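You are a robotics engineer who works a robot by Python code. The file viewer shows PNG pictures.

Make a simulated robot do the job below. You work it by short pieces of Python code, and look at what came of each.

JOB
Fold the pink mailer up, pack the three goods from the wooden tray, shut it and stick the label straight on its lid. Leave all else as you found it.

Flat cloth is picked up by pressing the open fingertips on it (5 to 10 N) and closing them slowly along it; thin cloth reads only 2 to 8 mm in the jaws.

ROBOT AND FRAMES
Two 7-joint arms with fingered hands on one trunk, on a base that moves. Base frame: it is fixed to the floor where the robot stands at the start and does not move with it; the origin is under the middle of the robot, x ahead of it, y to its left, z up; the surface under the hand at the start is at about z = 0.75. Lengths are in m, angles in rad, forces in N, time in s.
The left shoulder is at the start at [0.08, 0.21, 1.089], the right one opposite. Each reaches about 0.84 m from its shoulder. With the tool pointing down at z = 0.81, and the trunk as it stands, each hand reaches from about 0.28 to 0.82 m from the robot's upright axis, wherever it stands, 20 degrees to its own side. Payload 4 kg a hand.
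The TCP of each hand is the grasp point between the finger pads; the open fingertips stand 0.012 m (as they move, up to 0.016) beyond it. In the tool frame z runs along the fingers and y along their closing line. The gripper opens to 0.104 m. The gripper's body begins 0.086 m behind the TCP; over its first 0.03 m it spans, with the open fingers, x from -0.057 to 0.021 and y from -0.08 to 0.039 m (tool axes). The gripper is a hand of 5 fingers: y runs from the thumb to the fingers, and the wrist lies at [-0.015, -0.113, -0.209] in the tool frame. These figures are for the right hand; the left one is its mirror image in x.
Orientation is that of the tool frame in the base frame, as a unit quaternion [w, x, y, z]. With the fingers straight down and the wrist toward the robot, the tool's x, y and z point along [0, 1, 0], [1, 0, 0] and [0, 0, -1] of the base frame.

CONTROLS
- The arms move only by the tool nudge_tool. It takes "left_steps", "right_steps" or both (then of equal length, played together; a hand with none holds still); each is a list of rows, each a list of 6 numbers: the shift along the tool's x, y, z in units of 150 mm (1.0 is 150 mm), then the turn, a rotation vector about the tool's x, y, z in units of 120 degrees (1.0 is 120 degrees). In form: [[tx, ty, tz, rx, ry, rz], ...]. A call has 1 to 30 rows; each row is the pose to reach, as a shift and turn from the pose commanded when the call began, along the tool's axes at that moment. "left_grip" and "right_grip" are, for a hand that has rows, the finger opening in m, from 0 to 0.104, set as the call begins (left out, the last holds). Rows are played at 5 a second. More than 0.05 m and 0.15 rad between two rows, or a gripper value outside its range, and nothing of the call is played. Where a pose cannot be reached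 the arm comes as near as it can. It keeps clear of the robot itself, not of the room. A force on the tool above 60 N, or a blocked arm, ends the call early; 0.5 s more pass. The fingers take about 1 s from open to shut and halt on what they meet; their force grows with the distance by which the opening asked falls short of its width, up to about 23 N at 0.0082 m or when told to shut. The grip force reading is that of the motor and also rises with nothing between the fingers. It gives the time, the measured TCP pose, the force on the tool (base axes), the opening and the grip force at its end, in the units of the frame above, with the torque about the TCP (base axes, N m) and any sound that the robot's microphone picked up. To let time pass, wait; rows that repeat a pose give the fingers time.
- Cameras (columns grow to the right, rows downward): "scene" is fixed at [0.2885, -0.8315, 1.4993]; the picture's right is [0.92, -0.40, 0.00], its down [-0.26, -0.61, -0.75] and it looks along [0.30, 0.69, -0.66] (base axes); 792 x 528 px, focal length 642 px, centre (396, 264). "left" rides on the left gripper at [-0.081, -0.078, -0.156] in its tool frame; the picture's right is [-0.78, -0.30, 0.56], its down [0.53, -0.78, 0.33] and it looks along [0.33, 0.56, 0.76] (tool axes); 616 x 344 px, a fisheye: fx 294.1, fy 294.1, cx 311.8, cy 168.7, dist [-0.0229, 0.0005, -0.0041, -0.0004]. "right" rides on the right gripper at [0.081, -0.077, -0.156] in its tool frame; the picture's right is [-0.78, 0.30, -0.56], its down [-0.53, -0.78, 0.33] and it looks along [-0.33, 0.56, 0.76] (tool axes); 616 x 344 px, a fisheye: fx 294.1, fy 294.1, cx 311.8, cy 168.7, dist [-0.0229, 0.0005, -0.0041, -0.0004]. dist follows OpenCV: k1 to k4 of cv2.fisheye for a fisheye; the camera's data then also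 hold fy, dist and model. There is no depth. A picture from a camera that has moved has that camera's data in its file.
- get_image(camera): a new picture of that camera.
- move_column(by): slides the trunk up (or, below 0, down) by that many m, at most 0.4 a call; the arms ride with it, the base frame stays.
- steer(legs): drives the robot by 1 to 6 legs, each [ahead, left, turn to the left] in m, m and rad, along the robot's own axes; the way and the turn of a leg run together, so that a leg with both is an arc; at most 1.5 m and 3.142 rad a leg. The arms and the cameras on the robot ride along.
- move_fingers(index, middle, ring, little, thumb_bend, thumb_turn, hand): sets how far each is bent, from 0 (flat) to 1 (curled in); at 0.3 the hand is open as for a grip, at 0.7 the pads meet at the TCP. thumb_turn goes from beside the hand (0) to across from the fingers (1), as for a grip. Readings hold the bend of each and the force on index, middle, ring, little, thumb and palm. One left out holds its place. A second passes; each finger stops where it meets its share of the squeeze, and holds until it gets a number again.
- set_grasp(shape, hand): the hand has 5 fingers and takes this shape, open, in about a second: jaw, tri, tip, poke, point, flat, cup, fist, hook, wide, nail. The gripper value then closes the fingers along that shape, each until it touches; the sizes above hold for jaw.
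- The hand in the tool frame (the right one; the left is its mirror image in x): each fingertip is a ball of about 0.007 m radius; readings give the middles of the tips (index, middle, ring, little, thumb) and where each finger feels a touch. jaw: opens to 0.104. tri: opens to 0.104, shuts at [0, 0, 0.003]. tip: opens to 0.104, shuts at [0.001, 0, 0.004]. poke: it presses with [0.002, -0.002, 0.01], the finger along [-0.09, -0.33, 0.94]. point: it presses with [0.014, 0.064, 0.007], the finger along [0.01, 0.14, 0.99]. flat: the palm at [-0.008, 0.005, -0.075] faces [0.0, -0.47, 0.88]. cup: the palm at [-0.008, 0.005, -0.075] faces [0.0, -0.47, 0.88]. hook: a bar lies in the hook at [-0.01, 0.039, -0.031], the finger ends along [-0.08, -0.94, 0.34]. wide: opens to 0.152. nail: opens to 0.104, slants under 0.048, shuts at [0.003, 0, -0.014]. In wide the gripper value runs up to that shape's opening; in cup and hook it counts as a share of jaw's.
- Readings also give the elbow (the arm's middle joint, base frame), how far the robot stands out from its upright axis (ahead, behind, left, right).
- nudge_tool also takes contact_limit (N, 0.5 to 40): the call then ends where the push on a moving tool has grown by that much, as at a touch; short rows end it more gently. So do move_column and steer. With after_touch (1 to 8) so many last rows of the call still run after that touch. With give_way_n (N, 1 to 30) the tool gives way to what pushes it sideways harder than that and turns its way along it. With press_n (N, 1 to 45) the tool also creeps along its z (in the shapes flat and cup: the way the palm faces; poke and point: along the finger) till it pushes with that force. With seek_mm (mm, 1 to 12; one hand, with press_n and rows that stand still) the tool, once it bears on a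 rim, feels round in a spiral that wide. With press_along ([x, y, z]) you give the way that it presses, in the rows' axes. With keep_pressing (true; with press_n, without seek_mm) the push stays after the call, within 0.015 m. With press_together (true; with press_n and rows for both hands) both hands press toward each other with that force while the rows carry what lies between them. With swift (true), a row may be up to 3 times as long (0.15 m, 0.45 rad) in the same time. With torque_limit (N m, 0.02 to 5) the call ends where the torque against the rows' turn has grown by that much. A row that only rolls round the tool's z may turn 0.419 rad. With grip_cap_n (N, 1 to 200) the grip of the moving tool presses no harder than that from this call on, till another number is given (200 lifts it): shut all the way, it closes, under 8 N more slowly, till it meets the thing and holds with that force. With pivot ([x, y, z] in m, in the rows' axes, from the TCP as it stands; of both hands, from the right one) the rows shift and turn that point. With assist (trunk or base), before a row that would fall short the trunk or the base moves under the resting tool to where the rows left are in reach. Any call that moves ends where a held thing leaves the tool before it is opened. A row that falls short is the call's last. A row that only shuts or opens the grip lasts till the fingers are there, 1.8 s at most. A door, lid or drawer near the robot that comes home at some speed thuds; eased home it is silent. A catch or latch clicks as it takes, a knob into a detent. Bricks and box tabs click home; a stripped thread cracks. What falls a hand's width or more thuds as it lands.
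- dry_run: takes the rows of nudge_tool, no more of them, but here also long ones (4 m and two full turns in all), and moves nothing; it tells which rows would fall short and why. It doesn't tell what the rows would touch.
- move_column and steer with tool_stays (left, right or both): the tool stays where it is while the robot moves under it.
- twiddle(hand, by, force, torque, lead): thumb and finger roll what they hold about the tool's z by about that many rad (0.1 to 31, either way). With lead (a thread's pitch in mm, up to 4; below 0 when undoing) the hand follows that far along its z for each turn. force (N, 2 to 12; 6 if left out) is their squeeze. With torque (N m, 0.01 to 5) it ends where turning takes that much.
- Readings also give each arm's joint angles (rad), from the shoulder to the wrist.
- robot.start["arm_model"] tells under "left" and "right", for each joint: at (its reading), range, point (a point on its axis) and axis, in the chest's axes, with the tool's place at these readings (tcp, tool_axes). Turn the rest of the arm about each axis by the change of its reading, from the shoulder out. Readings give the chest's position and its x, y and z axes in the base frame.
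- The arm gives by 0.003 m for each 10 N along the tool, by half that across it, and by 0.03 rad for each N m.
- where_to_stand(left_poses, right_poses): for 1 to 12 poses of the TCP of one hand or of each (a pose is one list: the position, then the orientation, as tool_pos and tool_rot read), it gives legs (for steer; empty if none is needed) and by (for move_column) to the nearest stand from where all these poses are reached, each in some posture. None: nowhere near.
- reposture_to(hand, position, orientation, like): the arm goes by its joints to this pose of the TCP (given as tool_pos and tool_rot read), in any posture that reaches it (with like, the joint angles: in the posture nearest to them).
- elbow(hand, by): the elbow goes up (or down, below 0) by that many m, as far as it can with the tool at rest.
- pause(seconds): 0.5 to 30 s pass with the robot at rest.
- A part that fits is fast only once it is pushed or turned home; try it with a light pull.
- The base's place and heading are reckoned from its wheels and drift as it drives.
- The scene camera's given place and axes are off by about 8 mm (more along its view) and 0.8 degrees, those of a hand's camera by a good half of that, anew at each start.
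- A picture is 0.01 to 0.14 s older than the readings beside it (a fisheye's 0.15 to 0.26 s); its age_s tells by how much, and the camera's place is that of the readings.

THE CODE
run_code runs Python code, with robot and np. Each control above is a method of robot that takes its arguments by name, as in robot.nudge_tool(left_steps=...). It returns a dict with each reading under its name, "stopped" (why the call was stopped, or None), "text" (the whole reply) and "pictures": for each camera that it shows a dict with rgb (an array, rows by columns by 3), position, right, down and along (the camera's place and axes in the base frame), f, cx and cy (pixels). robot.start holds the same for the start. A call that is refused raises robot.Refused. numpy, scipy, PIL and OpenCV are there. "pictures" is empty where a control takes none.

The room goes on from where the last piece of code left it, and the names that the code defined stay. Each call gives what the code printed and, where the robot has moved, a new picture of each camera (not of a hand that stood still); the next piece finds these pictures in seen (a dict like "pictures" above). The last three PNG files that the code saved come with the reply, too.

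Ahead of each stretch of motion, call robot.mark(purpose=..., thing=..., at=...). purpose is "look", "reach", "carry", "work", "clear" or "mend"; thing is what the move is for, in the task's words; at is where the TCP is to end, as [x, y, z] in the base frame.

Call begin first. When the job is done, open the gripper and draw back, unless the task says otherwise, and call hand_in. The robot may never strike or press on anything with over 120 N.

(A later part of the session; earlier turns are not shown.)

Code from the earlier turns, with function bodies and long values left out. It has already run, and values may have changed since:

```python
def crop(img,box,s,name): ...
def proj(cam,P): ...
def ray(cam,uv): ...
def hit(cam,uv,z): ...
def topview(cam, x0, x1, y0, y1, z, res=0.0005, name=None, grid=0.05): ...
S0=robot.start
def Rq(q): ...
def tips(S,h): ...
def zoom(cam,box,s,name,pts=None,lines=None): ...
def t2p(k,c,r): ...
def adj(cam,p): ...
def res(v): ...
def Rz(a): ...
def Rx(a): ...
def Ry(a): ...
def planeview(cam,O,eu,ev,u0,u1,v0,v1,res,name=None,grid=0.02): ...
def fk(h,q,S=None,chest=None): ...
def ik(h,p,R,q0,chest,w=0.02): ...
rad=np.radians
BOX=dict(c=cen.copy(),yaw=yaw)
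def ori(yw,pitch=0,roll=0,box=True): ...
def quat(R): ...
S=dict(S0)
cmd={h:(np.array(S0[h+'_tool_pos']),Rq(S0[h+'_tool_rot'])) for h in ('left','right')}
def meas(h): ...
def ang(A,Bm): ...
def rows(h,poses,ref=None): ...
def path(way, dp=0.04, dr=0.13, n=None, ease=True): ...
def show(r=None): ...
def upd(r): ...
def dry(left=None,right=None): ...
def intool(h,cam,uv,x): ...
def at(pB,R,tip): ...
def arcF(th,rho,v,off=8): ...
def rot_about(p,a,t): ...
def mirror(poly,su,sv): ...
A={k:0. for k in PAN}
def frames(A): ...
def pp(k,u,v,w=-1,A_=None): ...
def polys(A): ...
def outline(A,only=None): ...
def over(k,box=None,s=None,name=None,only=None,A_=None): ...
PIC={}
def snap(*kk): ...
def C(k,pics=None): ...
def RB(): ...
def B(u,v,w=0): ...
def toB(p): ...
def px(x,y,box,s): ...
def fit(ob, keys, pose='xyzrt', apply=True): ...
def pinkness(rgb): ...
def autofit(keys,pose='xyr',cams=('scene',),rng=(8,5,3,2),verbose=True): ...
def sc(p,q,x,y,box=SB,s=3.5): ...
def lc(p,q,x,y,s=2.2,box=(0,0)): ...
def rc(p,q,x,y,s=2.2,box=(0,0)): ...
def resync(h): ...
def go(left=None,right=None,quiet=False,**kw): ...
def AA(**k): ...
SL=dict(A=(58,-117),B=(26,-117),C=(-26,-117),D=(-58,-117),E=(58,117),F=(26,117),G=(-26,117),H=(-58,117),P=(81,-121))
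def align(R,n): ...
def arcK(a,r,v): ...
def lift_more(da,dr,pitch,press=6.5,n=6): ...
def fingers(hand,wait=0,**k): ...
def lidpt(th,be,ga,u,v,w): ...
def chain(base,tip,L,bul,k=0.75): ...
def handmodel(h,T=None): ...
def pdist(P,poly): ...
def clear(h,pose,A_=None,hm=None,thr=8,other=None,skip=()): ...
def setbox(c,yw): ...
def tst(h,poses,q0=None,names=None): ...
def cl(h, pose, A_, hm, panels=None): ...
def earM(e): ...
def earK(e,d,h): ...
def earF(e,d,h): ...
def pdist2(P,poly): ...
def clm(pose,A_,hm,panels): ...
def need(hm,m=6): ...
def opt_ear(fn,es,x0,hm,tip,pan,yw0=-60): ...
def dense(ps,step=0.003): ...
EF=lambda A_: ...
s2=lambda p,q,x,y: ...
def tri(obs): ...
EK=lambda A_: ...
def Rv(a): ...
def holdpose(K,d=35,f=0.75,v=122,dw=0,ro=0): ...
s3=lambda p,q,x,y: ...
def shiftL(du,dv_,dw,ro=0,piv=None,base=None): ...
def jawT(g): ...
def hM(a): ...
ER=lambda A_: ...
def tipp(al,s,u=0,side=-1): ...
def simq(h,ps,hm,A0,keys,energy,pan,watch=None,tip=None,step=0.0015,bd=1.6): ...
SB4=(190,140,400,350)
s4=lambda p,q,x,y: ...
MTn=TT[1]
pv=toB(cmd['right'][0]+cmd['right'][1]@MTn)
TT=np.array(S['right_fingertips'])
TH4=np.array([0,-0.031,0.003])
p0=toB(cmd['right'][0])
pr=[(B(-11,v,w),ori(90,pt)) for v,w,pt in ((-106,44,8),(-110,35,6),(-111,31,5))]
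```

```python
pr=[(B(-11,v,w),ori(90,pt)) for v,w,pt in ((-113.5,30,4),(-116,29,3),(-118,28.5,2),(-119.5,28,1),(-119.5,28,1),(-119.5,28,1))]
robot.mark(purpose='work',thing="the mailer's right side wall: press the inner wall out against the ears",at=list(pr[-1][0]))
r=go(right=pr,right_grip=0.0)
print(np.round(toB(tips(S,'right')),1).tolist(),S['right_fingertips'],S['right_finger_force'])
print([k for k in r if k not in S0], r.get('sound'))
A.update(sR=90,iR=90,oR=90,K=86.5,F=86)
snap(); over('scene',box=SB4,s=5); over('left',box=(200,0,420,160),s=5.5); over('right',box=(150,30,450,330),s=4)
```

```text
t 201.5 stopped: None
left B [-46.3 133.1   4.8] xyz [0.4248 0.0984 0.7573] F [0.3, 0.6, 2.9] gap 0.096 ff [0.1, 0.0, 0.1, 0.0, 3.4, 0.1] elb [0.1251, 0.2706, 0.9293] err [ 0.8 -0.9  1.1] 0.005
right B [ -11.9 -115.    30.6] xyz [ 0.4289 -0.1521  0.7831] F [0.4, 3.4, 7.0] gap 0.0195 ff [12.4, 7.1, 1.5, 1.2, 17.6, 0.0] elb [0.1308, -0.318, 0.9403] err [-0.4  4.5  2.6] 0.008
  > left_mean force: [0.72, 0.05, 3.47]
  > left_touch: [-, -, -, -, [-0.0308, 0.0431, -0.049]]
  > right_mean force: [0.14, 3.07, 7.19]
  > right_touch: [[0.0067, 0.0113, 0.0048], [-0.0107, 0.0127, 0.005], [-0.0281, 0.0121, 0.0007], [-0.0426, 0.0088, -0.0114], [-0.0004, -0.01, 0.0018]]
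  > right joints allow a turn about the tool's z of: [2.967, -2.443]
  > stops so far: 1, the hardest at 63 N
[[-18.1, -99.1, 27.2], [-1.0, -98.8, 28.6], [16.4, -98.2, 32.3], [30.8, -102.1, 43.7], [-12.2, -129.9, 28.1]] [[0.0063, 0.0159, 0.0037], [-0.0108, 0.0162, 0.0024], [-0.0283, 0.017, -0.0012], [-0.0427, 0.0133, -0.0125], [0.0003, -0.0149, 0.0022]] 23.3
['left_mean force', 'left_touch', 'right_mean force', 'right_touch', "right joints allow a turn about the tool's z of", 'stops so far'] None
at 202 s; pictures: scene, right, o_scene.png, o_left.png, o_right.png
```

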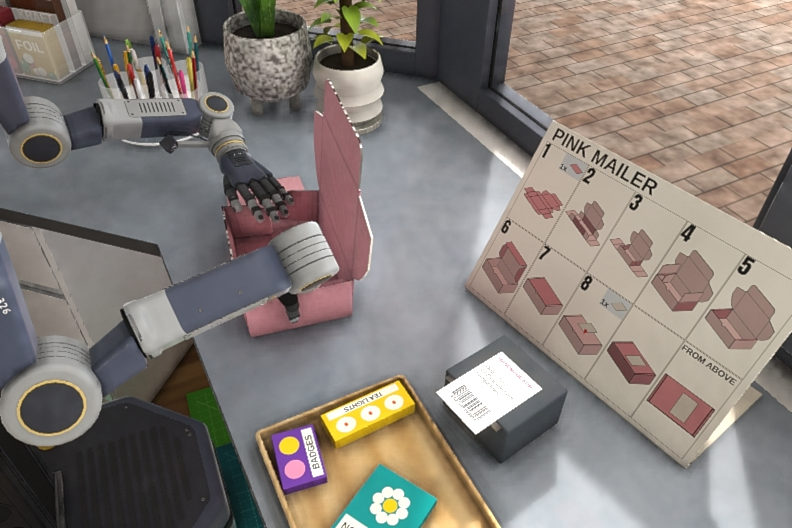

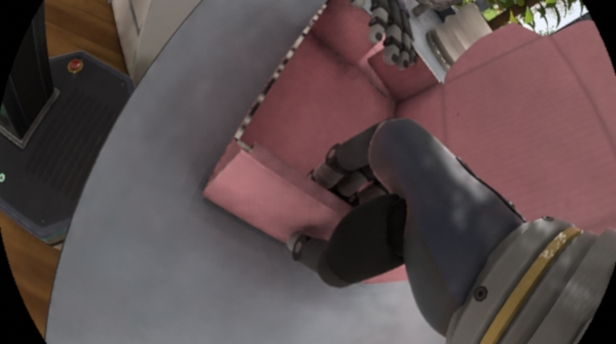

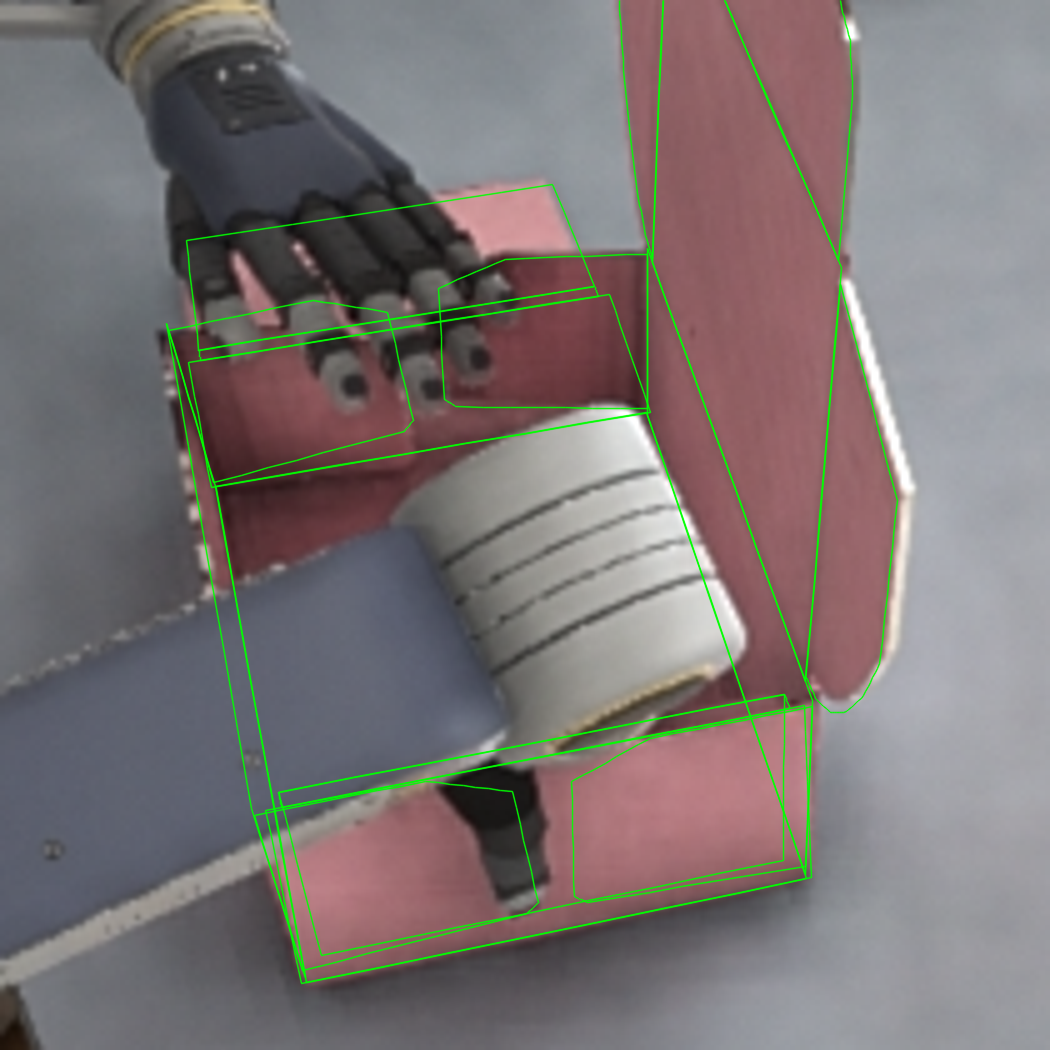

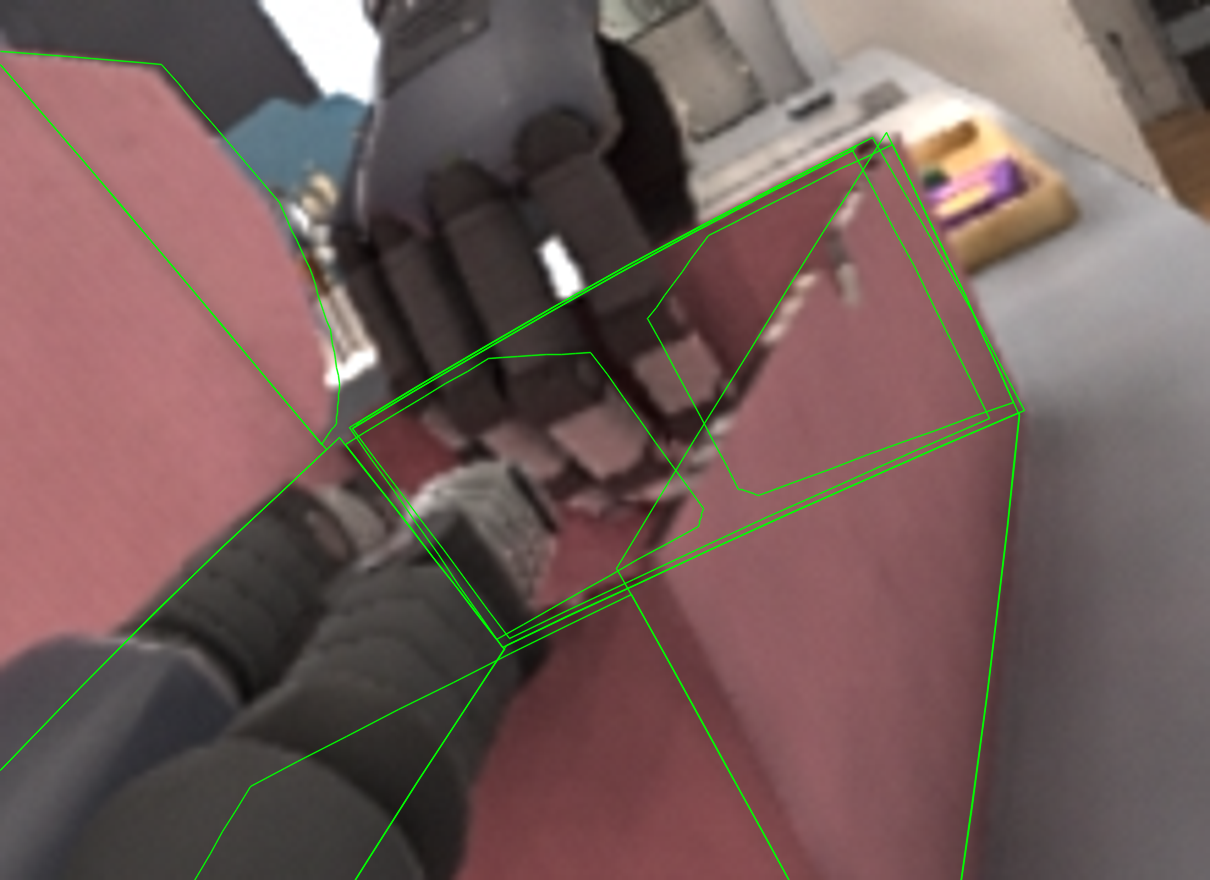

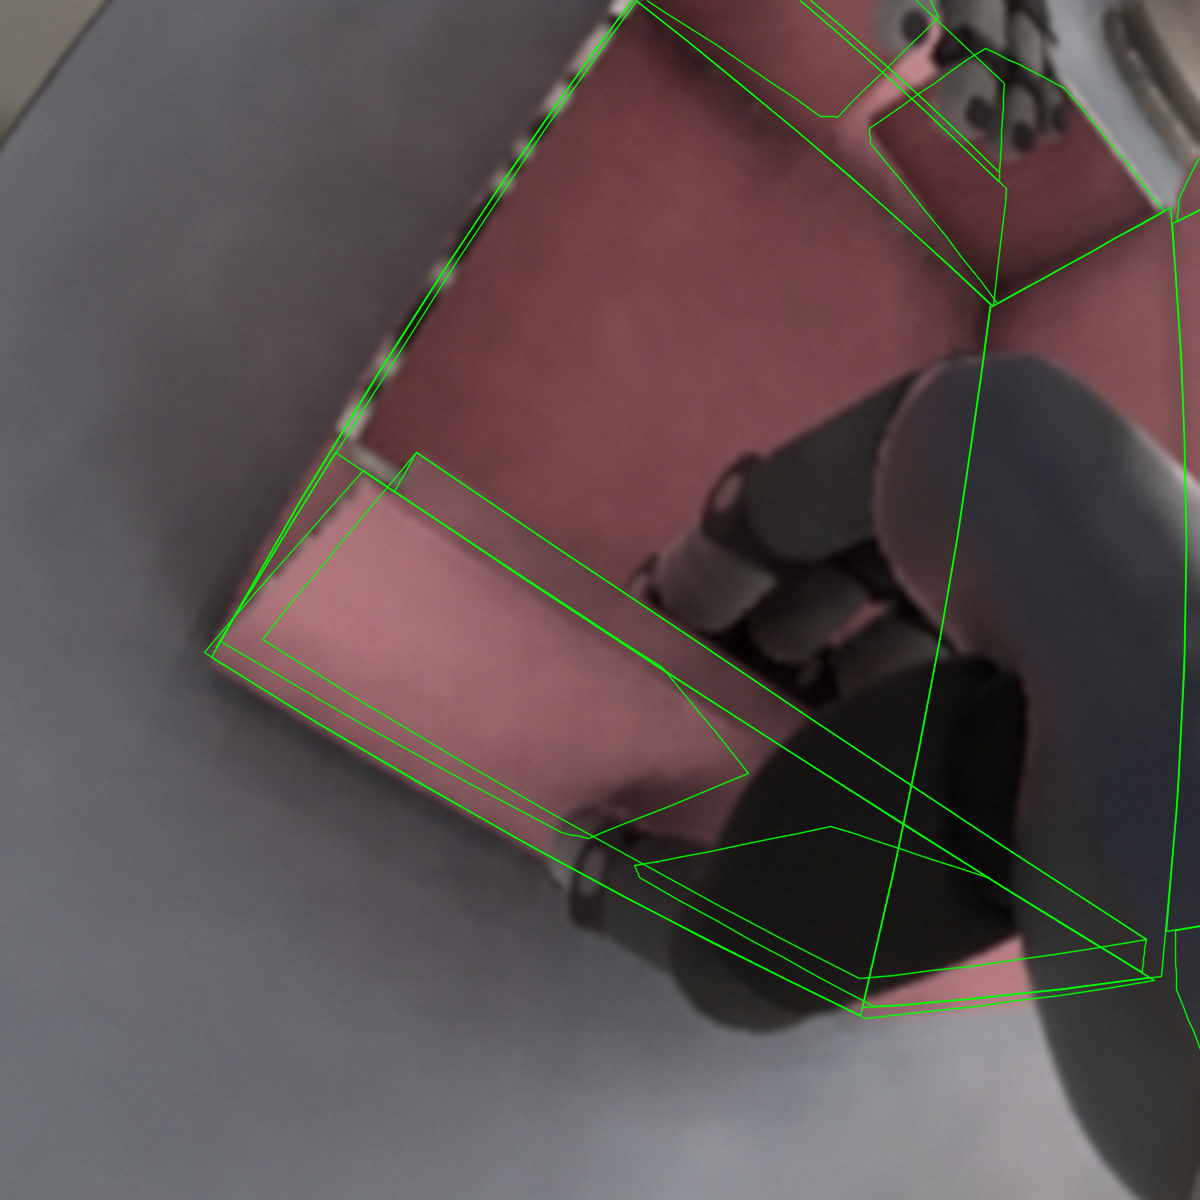

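```python
THp=np.array([0,-0.010,0.002]); c0=toB(cmd['right'][0]+cmd['right'][1]@THp); print(c0)
pr=[at((c0[0],c0[1]+dv_,c0[2]+dw),ori(90,pt),THp) for dv_,dw,pt in ((0,0.6,4),(0,1.0,7.5),(0,1.0,10),(0,1.0,11),(0,1.0,11),(0,1.0,11))]
robot.mark(purpose='work',thing="the mailer's right side wall: press the inner wall out against the ears",at=list(pr[-1][0]))
r=go(right=pr)
print(np.round(toB(tips(S,'right')),1).tolist(),S['right_fingertips'],S['right_finger_force'])
print([k for k in r if k not in S0])
snap(); over('left',box=(200,0,420,160),s=5.5); over('right',box=(150,30,450,330),s=4)
```

```text
[ -11.         -129.46357214   25.82578055]
t 203.6 stopped: None
left B [-45.9 132.8   4.8] xyz [0.4251 0.098  0.7573] F [0.4, 0.2, 3.0] gap 0.096 ff [0.0, 0.0, 0.0, 0.0, 3.4, 0.0] elb [0.1269, 0.2713, 0.9274] err [ 1.1 -1.3  1.1] 0.002
right B [ -11.7 -119.    30.3] xyz [ 0.4286 -0.156   0.7828] F [-1.6, 0.1, 1.0] gap 0.0122 ff [8.8, 3.7, 0.7, 4.4, 18.0, 0.0] elb [0.1222, -0.3123, 0.9377] err [-0.6  1.2 -0.4] 0.012
  > left_mean force: [0.29, 0.78, 3.16]
  > left_touch: [-, -, -, -, [-0.031, 0.0428, -0.049]]
  > right_mean force: [-1.15, -0.45, 0.24]
  > right_touch: [[0.0046, 0.0055, 0.0008], [-0.0115, 0.005, 0.0025], [-0.0269, 0.0068, -0.0017], [-0.0423, 0.0093, -0.0124], [-0.0007, -0.0037, 0.0009]]
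  > right joints allow a turn about the tool's z of: [2.967, -2.269]
  > stops so far: 1, the hardest at 63 N
[[-17.6, -108.4, 29.7], [-0.9, -107.5, 29.7], [15.1, -106.4, 33.9], [30.7, -108.5, 44.5], [-11.9, -126.0, 28.0]] [[0.0059, 0.0103, 0.0025], [-0.0108, 0.0112, 0.0027], [-0.0268, 0.013, -0.0012], [-0.0425, 0.0128, -0.012], [0.0002, -0.0073, 0.001]] 22.5
['left_mean force', 'left_touch', 'right_mean force', 'right_touch', "right joints allow a turn about the tool's z of", 'stops so far']
at 204 s; pictures: scene, right, o_left.png, o_right.png
```

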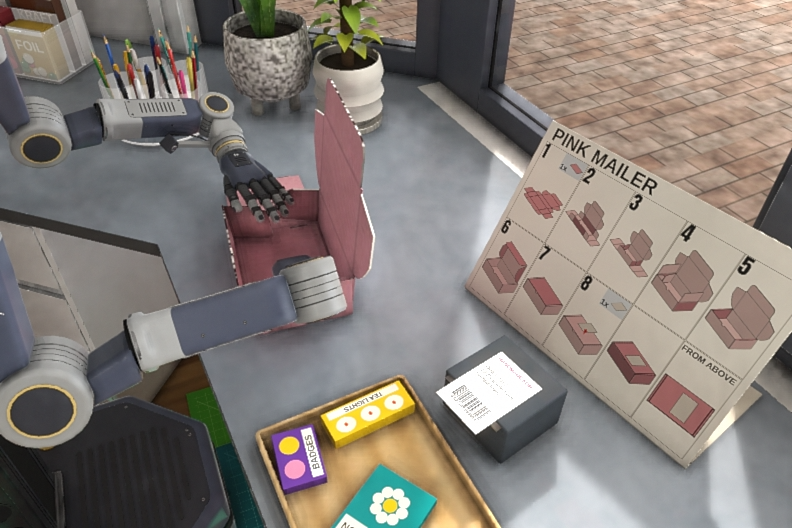

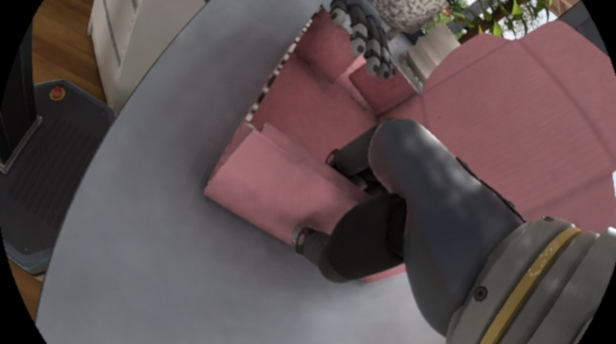

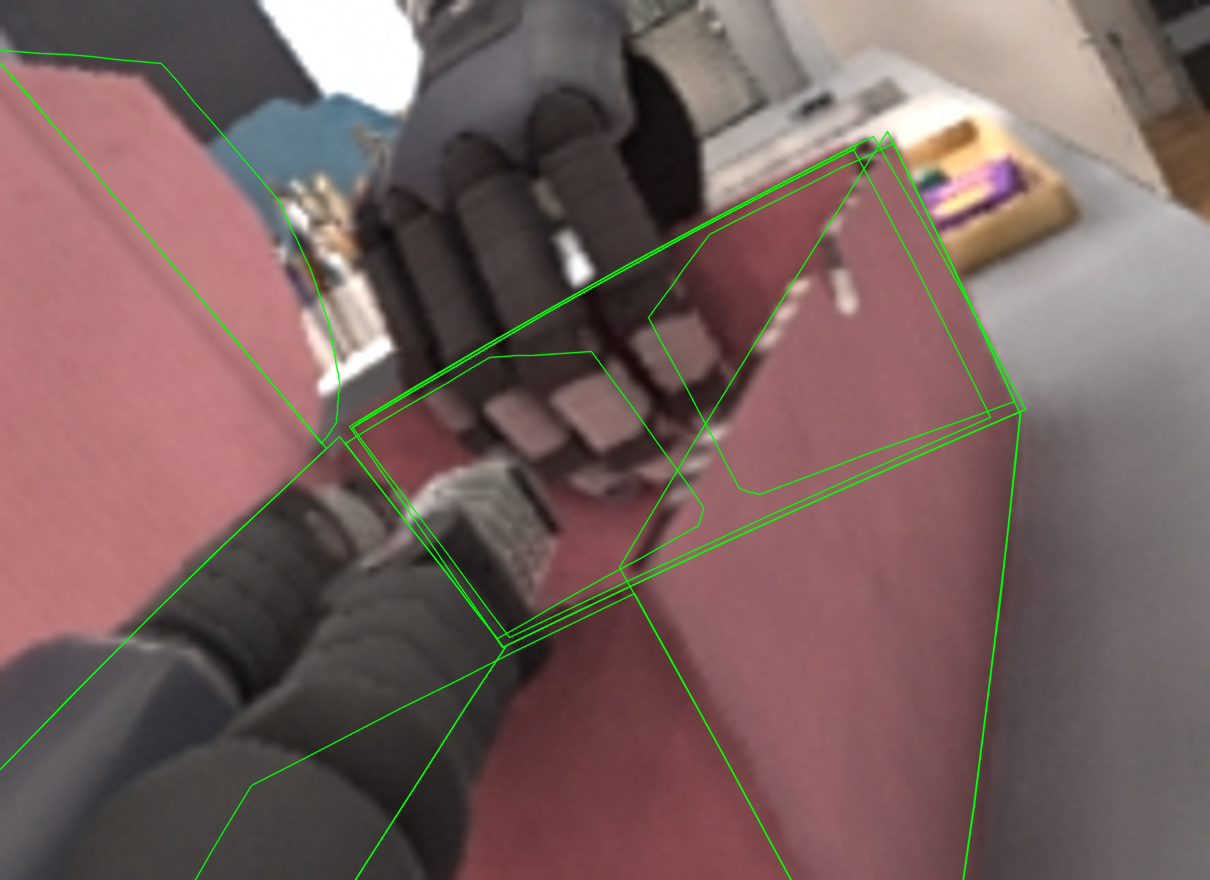

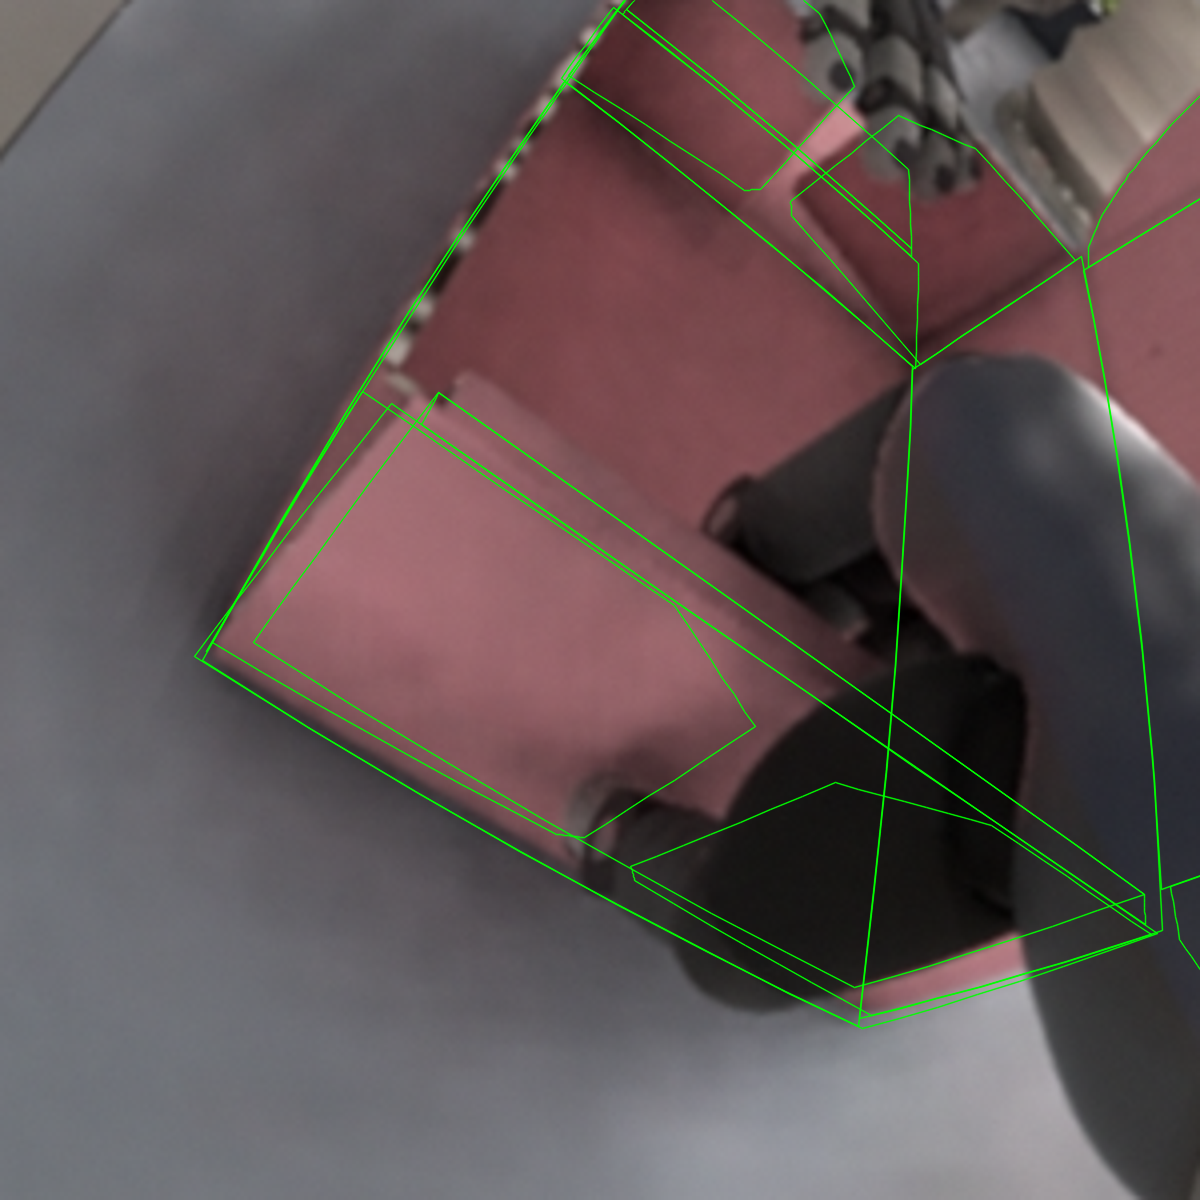

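```python
THp=np.array([0,-0.004,0.001]); c0=toB(cmd['right'][0]+cmd['right'][1]@THp); print(c0)
pr=[at((c0[0],c0[1],c0[2]),ori(90,pt),THp) for pt in (9,6,3,0,-1,-1,-1)]
robot.mark(purpose='work',thing="the mailer's right side wall: press its top down till the tabs click",at=list(pr[-1][0]))
r=go(right=pr,press_n=10,press_along=list(cmd['right'][1].T@np.array([0,0,-1.])))
print(np.round(toB(tips(S,'right')),1).tolist(),S['right_fingertips'],S['right_finger_force'])
print([k for k in r if k not in S0])
snap(); over('left',box=(200,0,420,160),s=5.5); over('right',box=(150,30,450,330),s=4)
```

```text
[ -11.         -123.76461803   28.9522617 ]
t 205.2 stopped: None
left B [-46.2 132.9   4.8] xyz [0.4248 0.0982 0.7573] F [0.9, 0.4, 3.4] gap 0.096 ff [0.0, 0.0, 0.0, 0.0, 3.3, 0.1] elb [0.1268, 0.2702, 0.9261] err [ 0.8 -1.1  1.1] 0.006
right B [ -10.9 -117.6   28.4] xyz [ 0.4296 -0.1548  0.7809] F [-0.6, -1.1, 9.6] gap 0.0123 ff [10.6, 4.5, 0.5, 2.3, 18.6, 0.0] elb [0.1369, -0.3154, 0.946] err [-0.1 -0.1  2.9] 0.01
  > left_mean force: [0.87, 0.22, 3.32]
  > left_touch: [-, -, -, -, [-0.0317, 0.0432, -0.049]]
  > right_mean force: [-0.89, -0.7, 10.26]
  > right_touch: [[0.0052, 0.0062, 0.0029], [-0.0109, 0.0057, 0.0023], [-0.027, 0.0064, -0.0011], [-0.0428, 0.006, -0.0121], [0.0003, -0.0035, 0.0011]]
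  > right joints allow a turn about the tool's z of: [2.967, -2.443]
  > stops so far: 1, the hardest at 63 N
[[-15.1, -107.4, 25.1], [0.0, -106.6, 25.5], [15.2, -105.9, 30.0], [32.0, -107.5, 40.1], [-10.9, -127.1, 28.2]] [[0.0043, 0.0103, 0.0031], [-0.0108, 0.0112, 0.0027], [-0.026, 0.0119, -0.0017], [-0.0429, 0.0102, -0.0117], [0.0, -0.0094, 0.0004]] 23.3
['left_mean force', 'left_touch', 'right_mean force', 'right_touch', "right joints allow a turn about the tool's z of", 'stops so far']
at 205 s; pictures: scene, right, o_left.png, o_right.png
```

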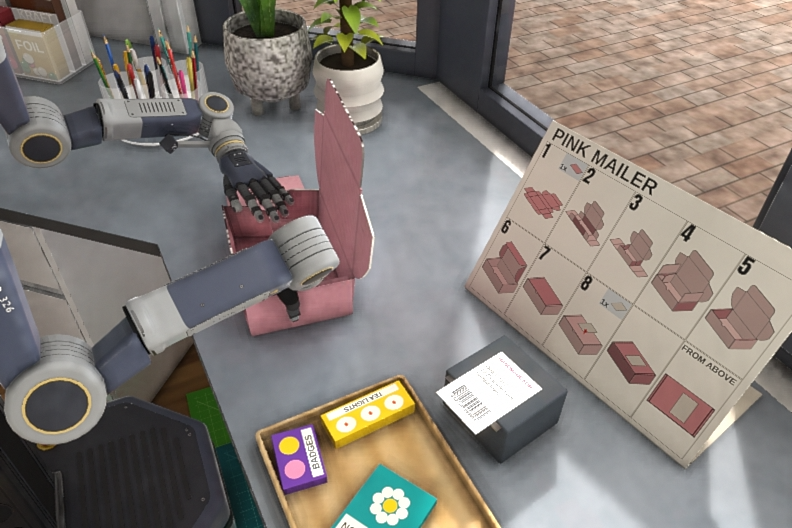

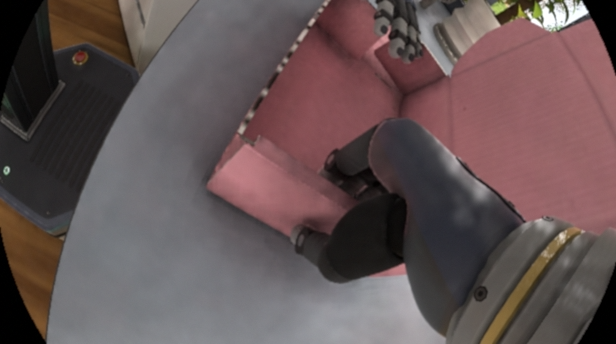

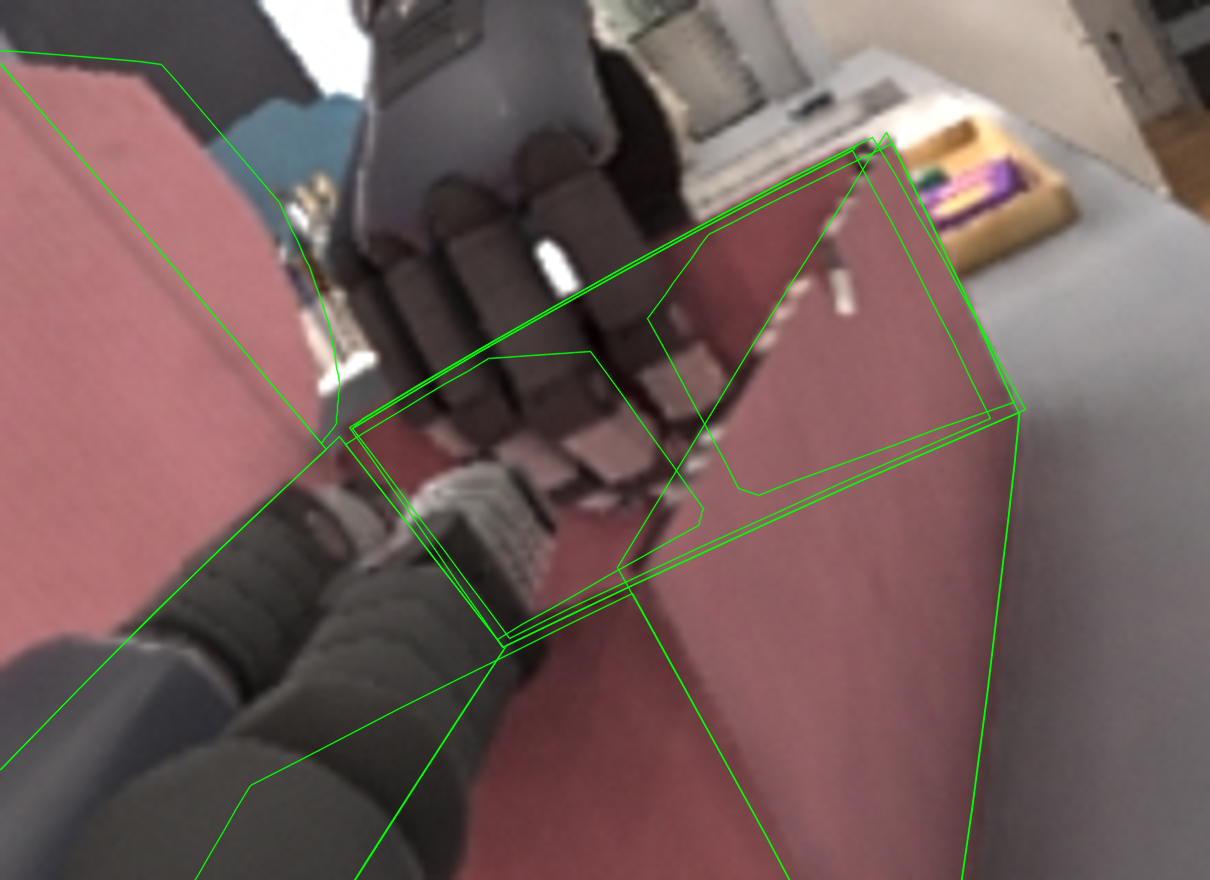

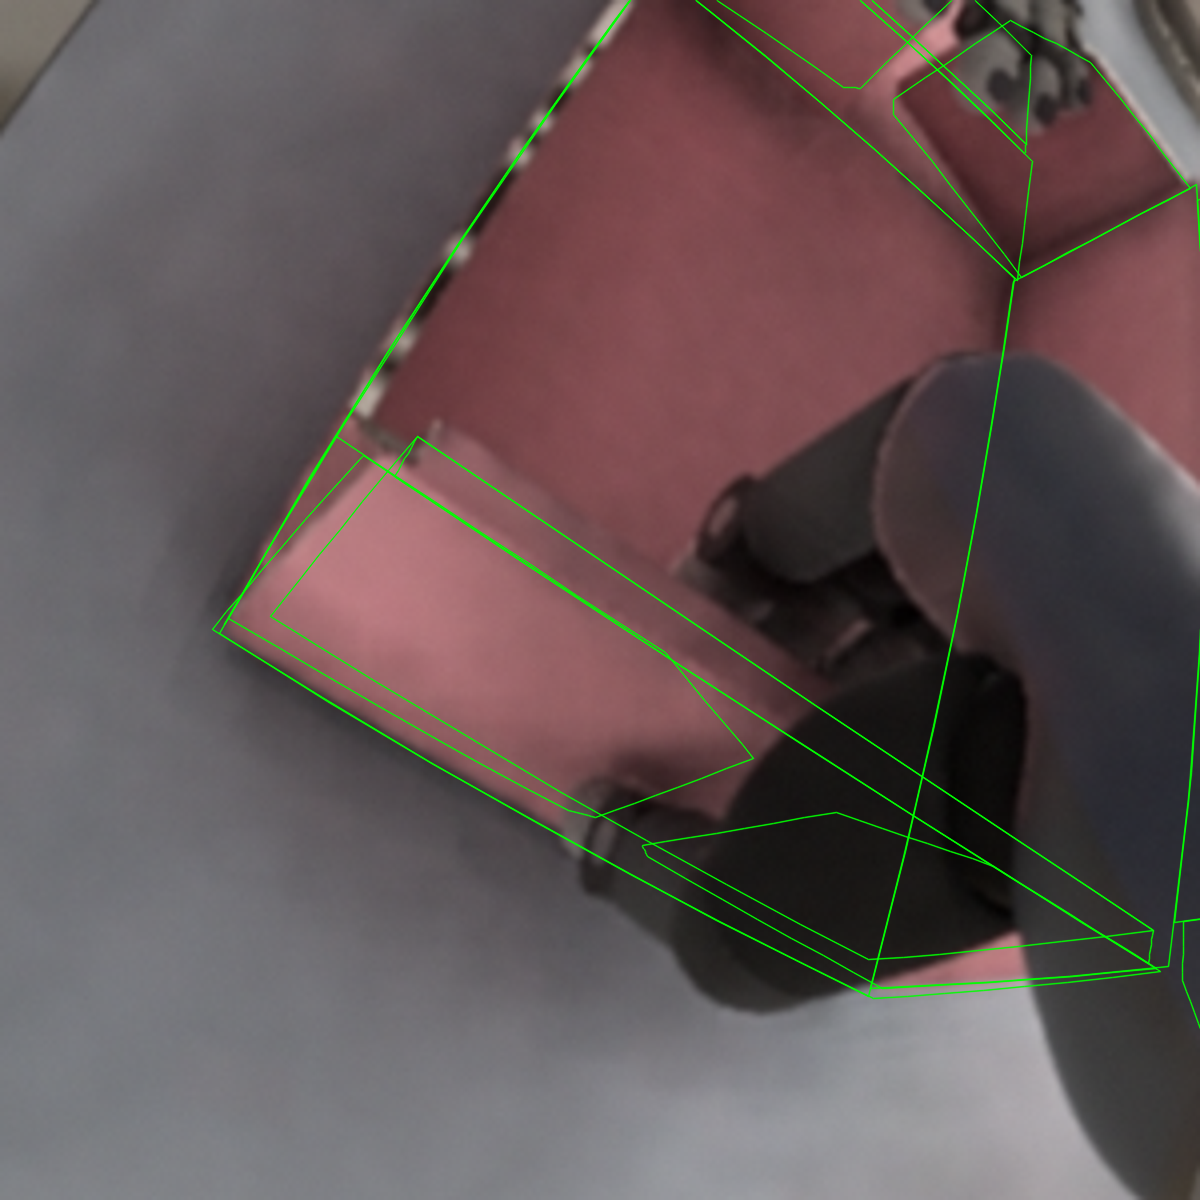

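```python
print(r['text']); print(SL)
zoom(C('right'),(190,110,300,220),10,'z1.png'); zoom(C('scene'),(230,260,370,345),9,'z2.png'); zoom(C('left'),(290,10,390,110),10,'z3.png')
```

```text
clock: 205.2
left_tool_pos: [0.4248, 0.0982, 0.7573]
left_tool_rot: [0.262, 0.96, 0.095, -0.041]
left_ft_force: [0.9, 0.4, 3.4]
left_mean force: [0.87, 0.22, 3.32]
left_wrist_torque: [-0.09, 0.06, -0.03]
left_finger_gap: 0.096
left_finger_force: 0.0
left_shape: flat
left_bend: [0.0, 0.0, 0.0, 0.0, 0.71, 0.0]
left_finger forces: [0.0, 0.0, 0.0, 0.0, 3.3, 0.1]
left_fingertips: [[-0.0123, 0.0961, -0.0248], [0.0113, 0.1062, -0.0196], [0.033, 0.0981, -0.0237], [0.0552, 0.0776, -0.038], [-0.0343, 0.059, -0.0468]]
left_touch: [-, -, -, -, [-0.0317, 0.0432, -0.049]]
left_joint angles: [0.73, 0.307, -0.67, 1.093, 1.372, -1.503, -1.655]
left_elbow: [0.1268, 0.2702, 0.9261]
right_tool_pos: [0.4296, -0.1548, 0.7809]
right_tool_rot: [0.002, 0.064, 0.998, -0.011]
right_ft_force: [-0.6, -1.1, 9.6]
right_mean force: [-0.89, -0.7, 10.26]
right_wrist_torque: [0.04, -0.03, 0.11]
right_finger_gap: 0.0123
right_finger_force: 23.3
right_shape: jaw
right_bend: [0.7, 0.69, 0.68, 0.69, 0.66, 1.0]
right_finger forces: [10.6, 4.5, 0.5, 2.3, 18.6, 0.0]
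right_fingertips: [[0.0043, 0.0103, 0.0031], [-0.0108, 0.0112, 0.0027], [-0.026, 0.0119, -0.0017], [-0.0429, 0.0102, -0.0117], [0.0, -0.0094, 0.0004]]
right_touch: [[0.0052, 0.0062, 0.0029], [-0.0109, 0.0057, 0.0023], [-0.027, 0.0064, -0.0011], [-0.0428, 0.006, -0.0121], [0.0003, -0.0035, 0.0011]]
right_joint angles: [0.941, 0.44, -1.089, 1.466, 0.988, -1.491, -1.292]
right_elbow: [0.1369, -0.3154, 0.946]
right joints allow a turn about the tool's z of: [2.967, -2.443]
trunk travel left (down, up): [-0.595, 0.245]
robot x, y, heading: [-0.0003, -0.0015, 0.0]
stands out: [0.505, 0.27, 0.355, 0.379]
chest position: [0.0007, 0.0006, 1.2196]
chest axes: [[1.0, 0.0, -0.0011], [0.0, 1.0, -0.0002], [0.0011, 0.0002, 1.0]]
stops so far: 1, the hardest at 63 N
{'A': (58, -117), 'B': (26, -117), 'C': (-26, -117), 'D': (-58, -117), 'E': (58, 117), 'F': (26, 117), 'G': (-26, 117), 'H': (-58, 117), 'P': (81, -121)}
at 205 s; pictures: z1.png, z2.png, z3.png
```

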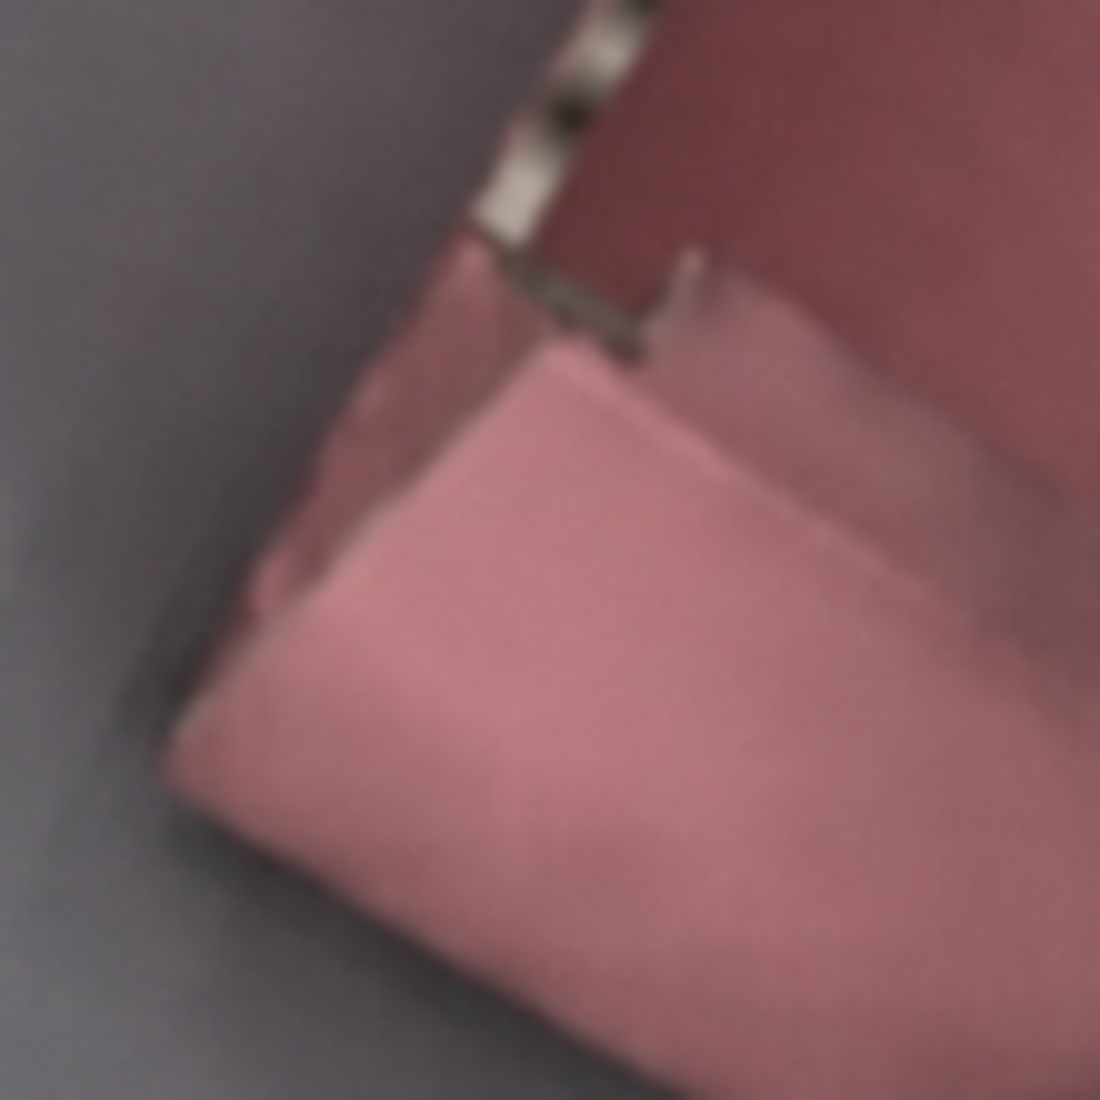

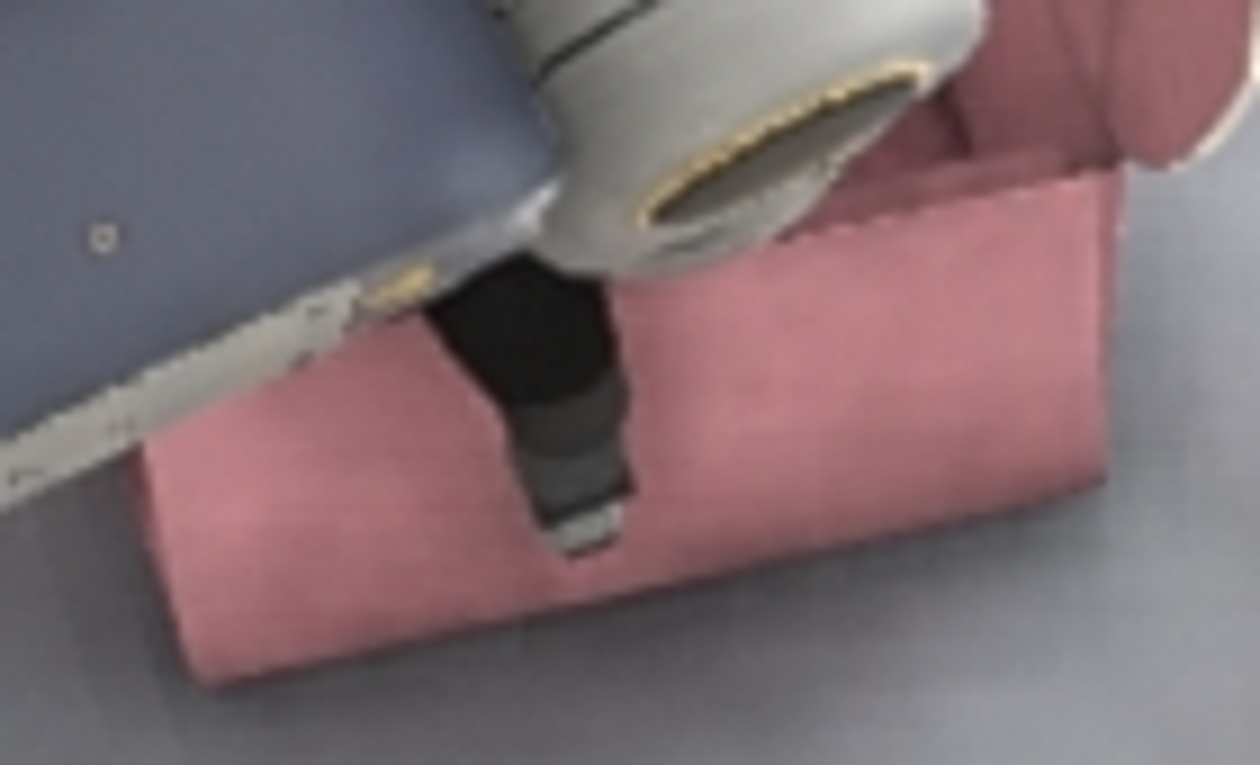

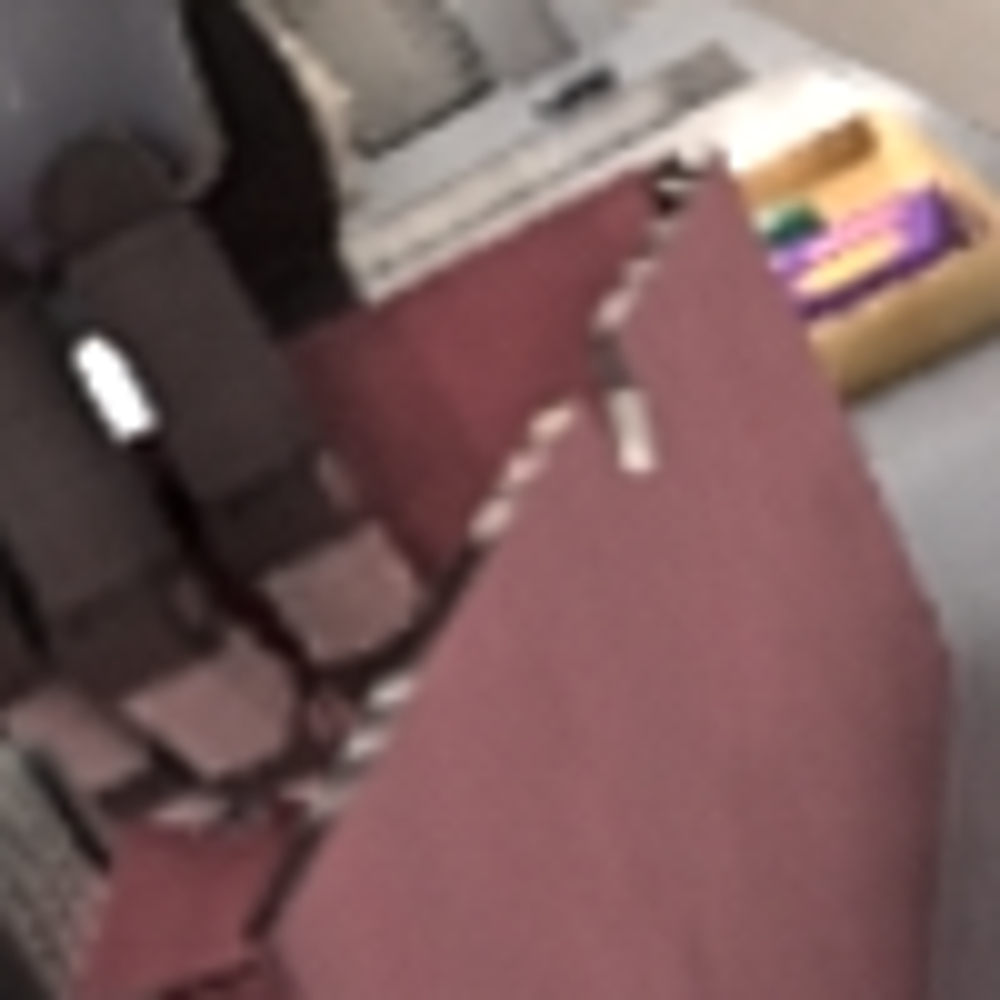

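```python
import inspect
snap('scene','left','right')
from PIL import Image
for k in ['scene','left','right']:
    im=Image.fromarray(PIC[k]['rgb']); im=im.resize((im.width*2,im.height*2),Image.LANCZOS); im.save(f'{k}_now.png')
print(A)
print(S.keys())
```

```text
{'base': 0.0, 'F': 86, 'K': 86.5, 'lid': -2, 'tuck': 0.0, 'eFL': np.float64(86.07140374732414), 'eKL': 78, 'oL': 0, 'sL': 0.0, 'iL': 0.0, 'dL': 0.0, 'eFR': 90, 'eKR': 90, 'oR': 90, 'sR': 90, 'iR': 90, 'dR': 0}
dict_keys(['stopped', 'text', 'clock', 'left_tool_pos', 'left_tool_rot', 'left_ft_force', 'left_wrist_torque', 'left_finger_gap', 'left_finger_force', 'left_shape', 'left_bend', 'left_finger forces', 'left_fingertips', 'left_joint angles', 'left_elbow', 'right_tool_pos', 'right_tool_rot', 'right_ft_force', 'right_wrist_torque', 'right_finger_gap', 'right_finger_force', 'right_shape', 'right_bend', 'right_finger forces', 'right_fingertips', 'right_joint angles', 'right_elbow', 'trunk travel left (down, up)', 'robot x, y, heading', 'stands out', 'chest position', 'chest axes', 'pictures', 'arm_model', "left joints allow a turn about the tool's z of", "right joints allow a turn about the tool's z of", 'left_mean force', 'left_still pressing with', 'left_touch', 'right_mean force', 'right_touch', 'stopped in row 6 (right hand)', 'right_still pressing with', 'stops so far'])
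at 205 s; pictures: scene_now.png, left_now.png, right_now.png
```

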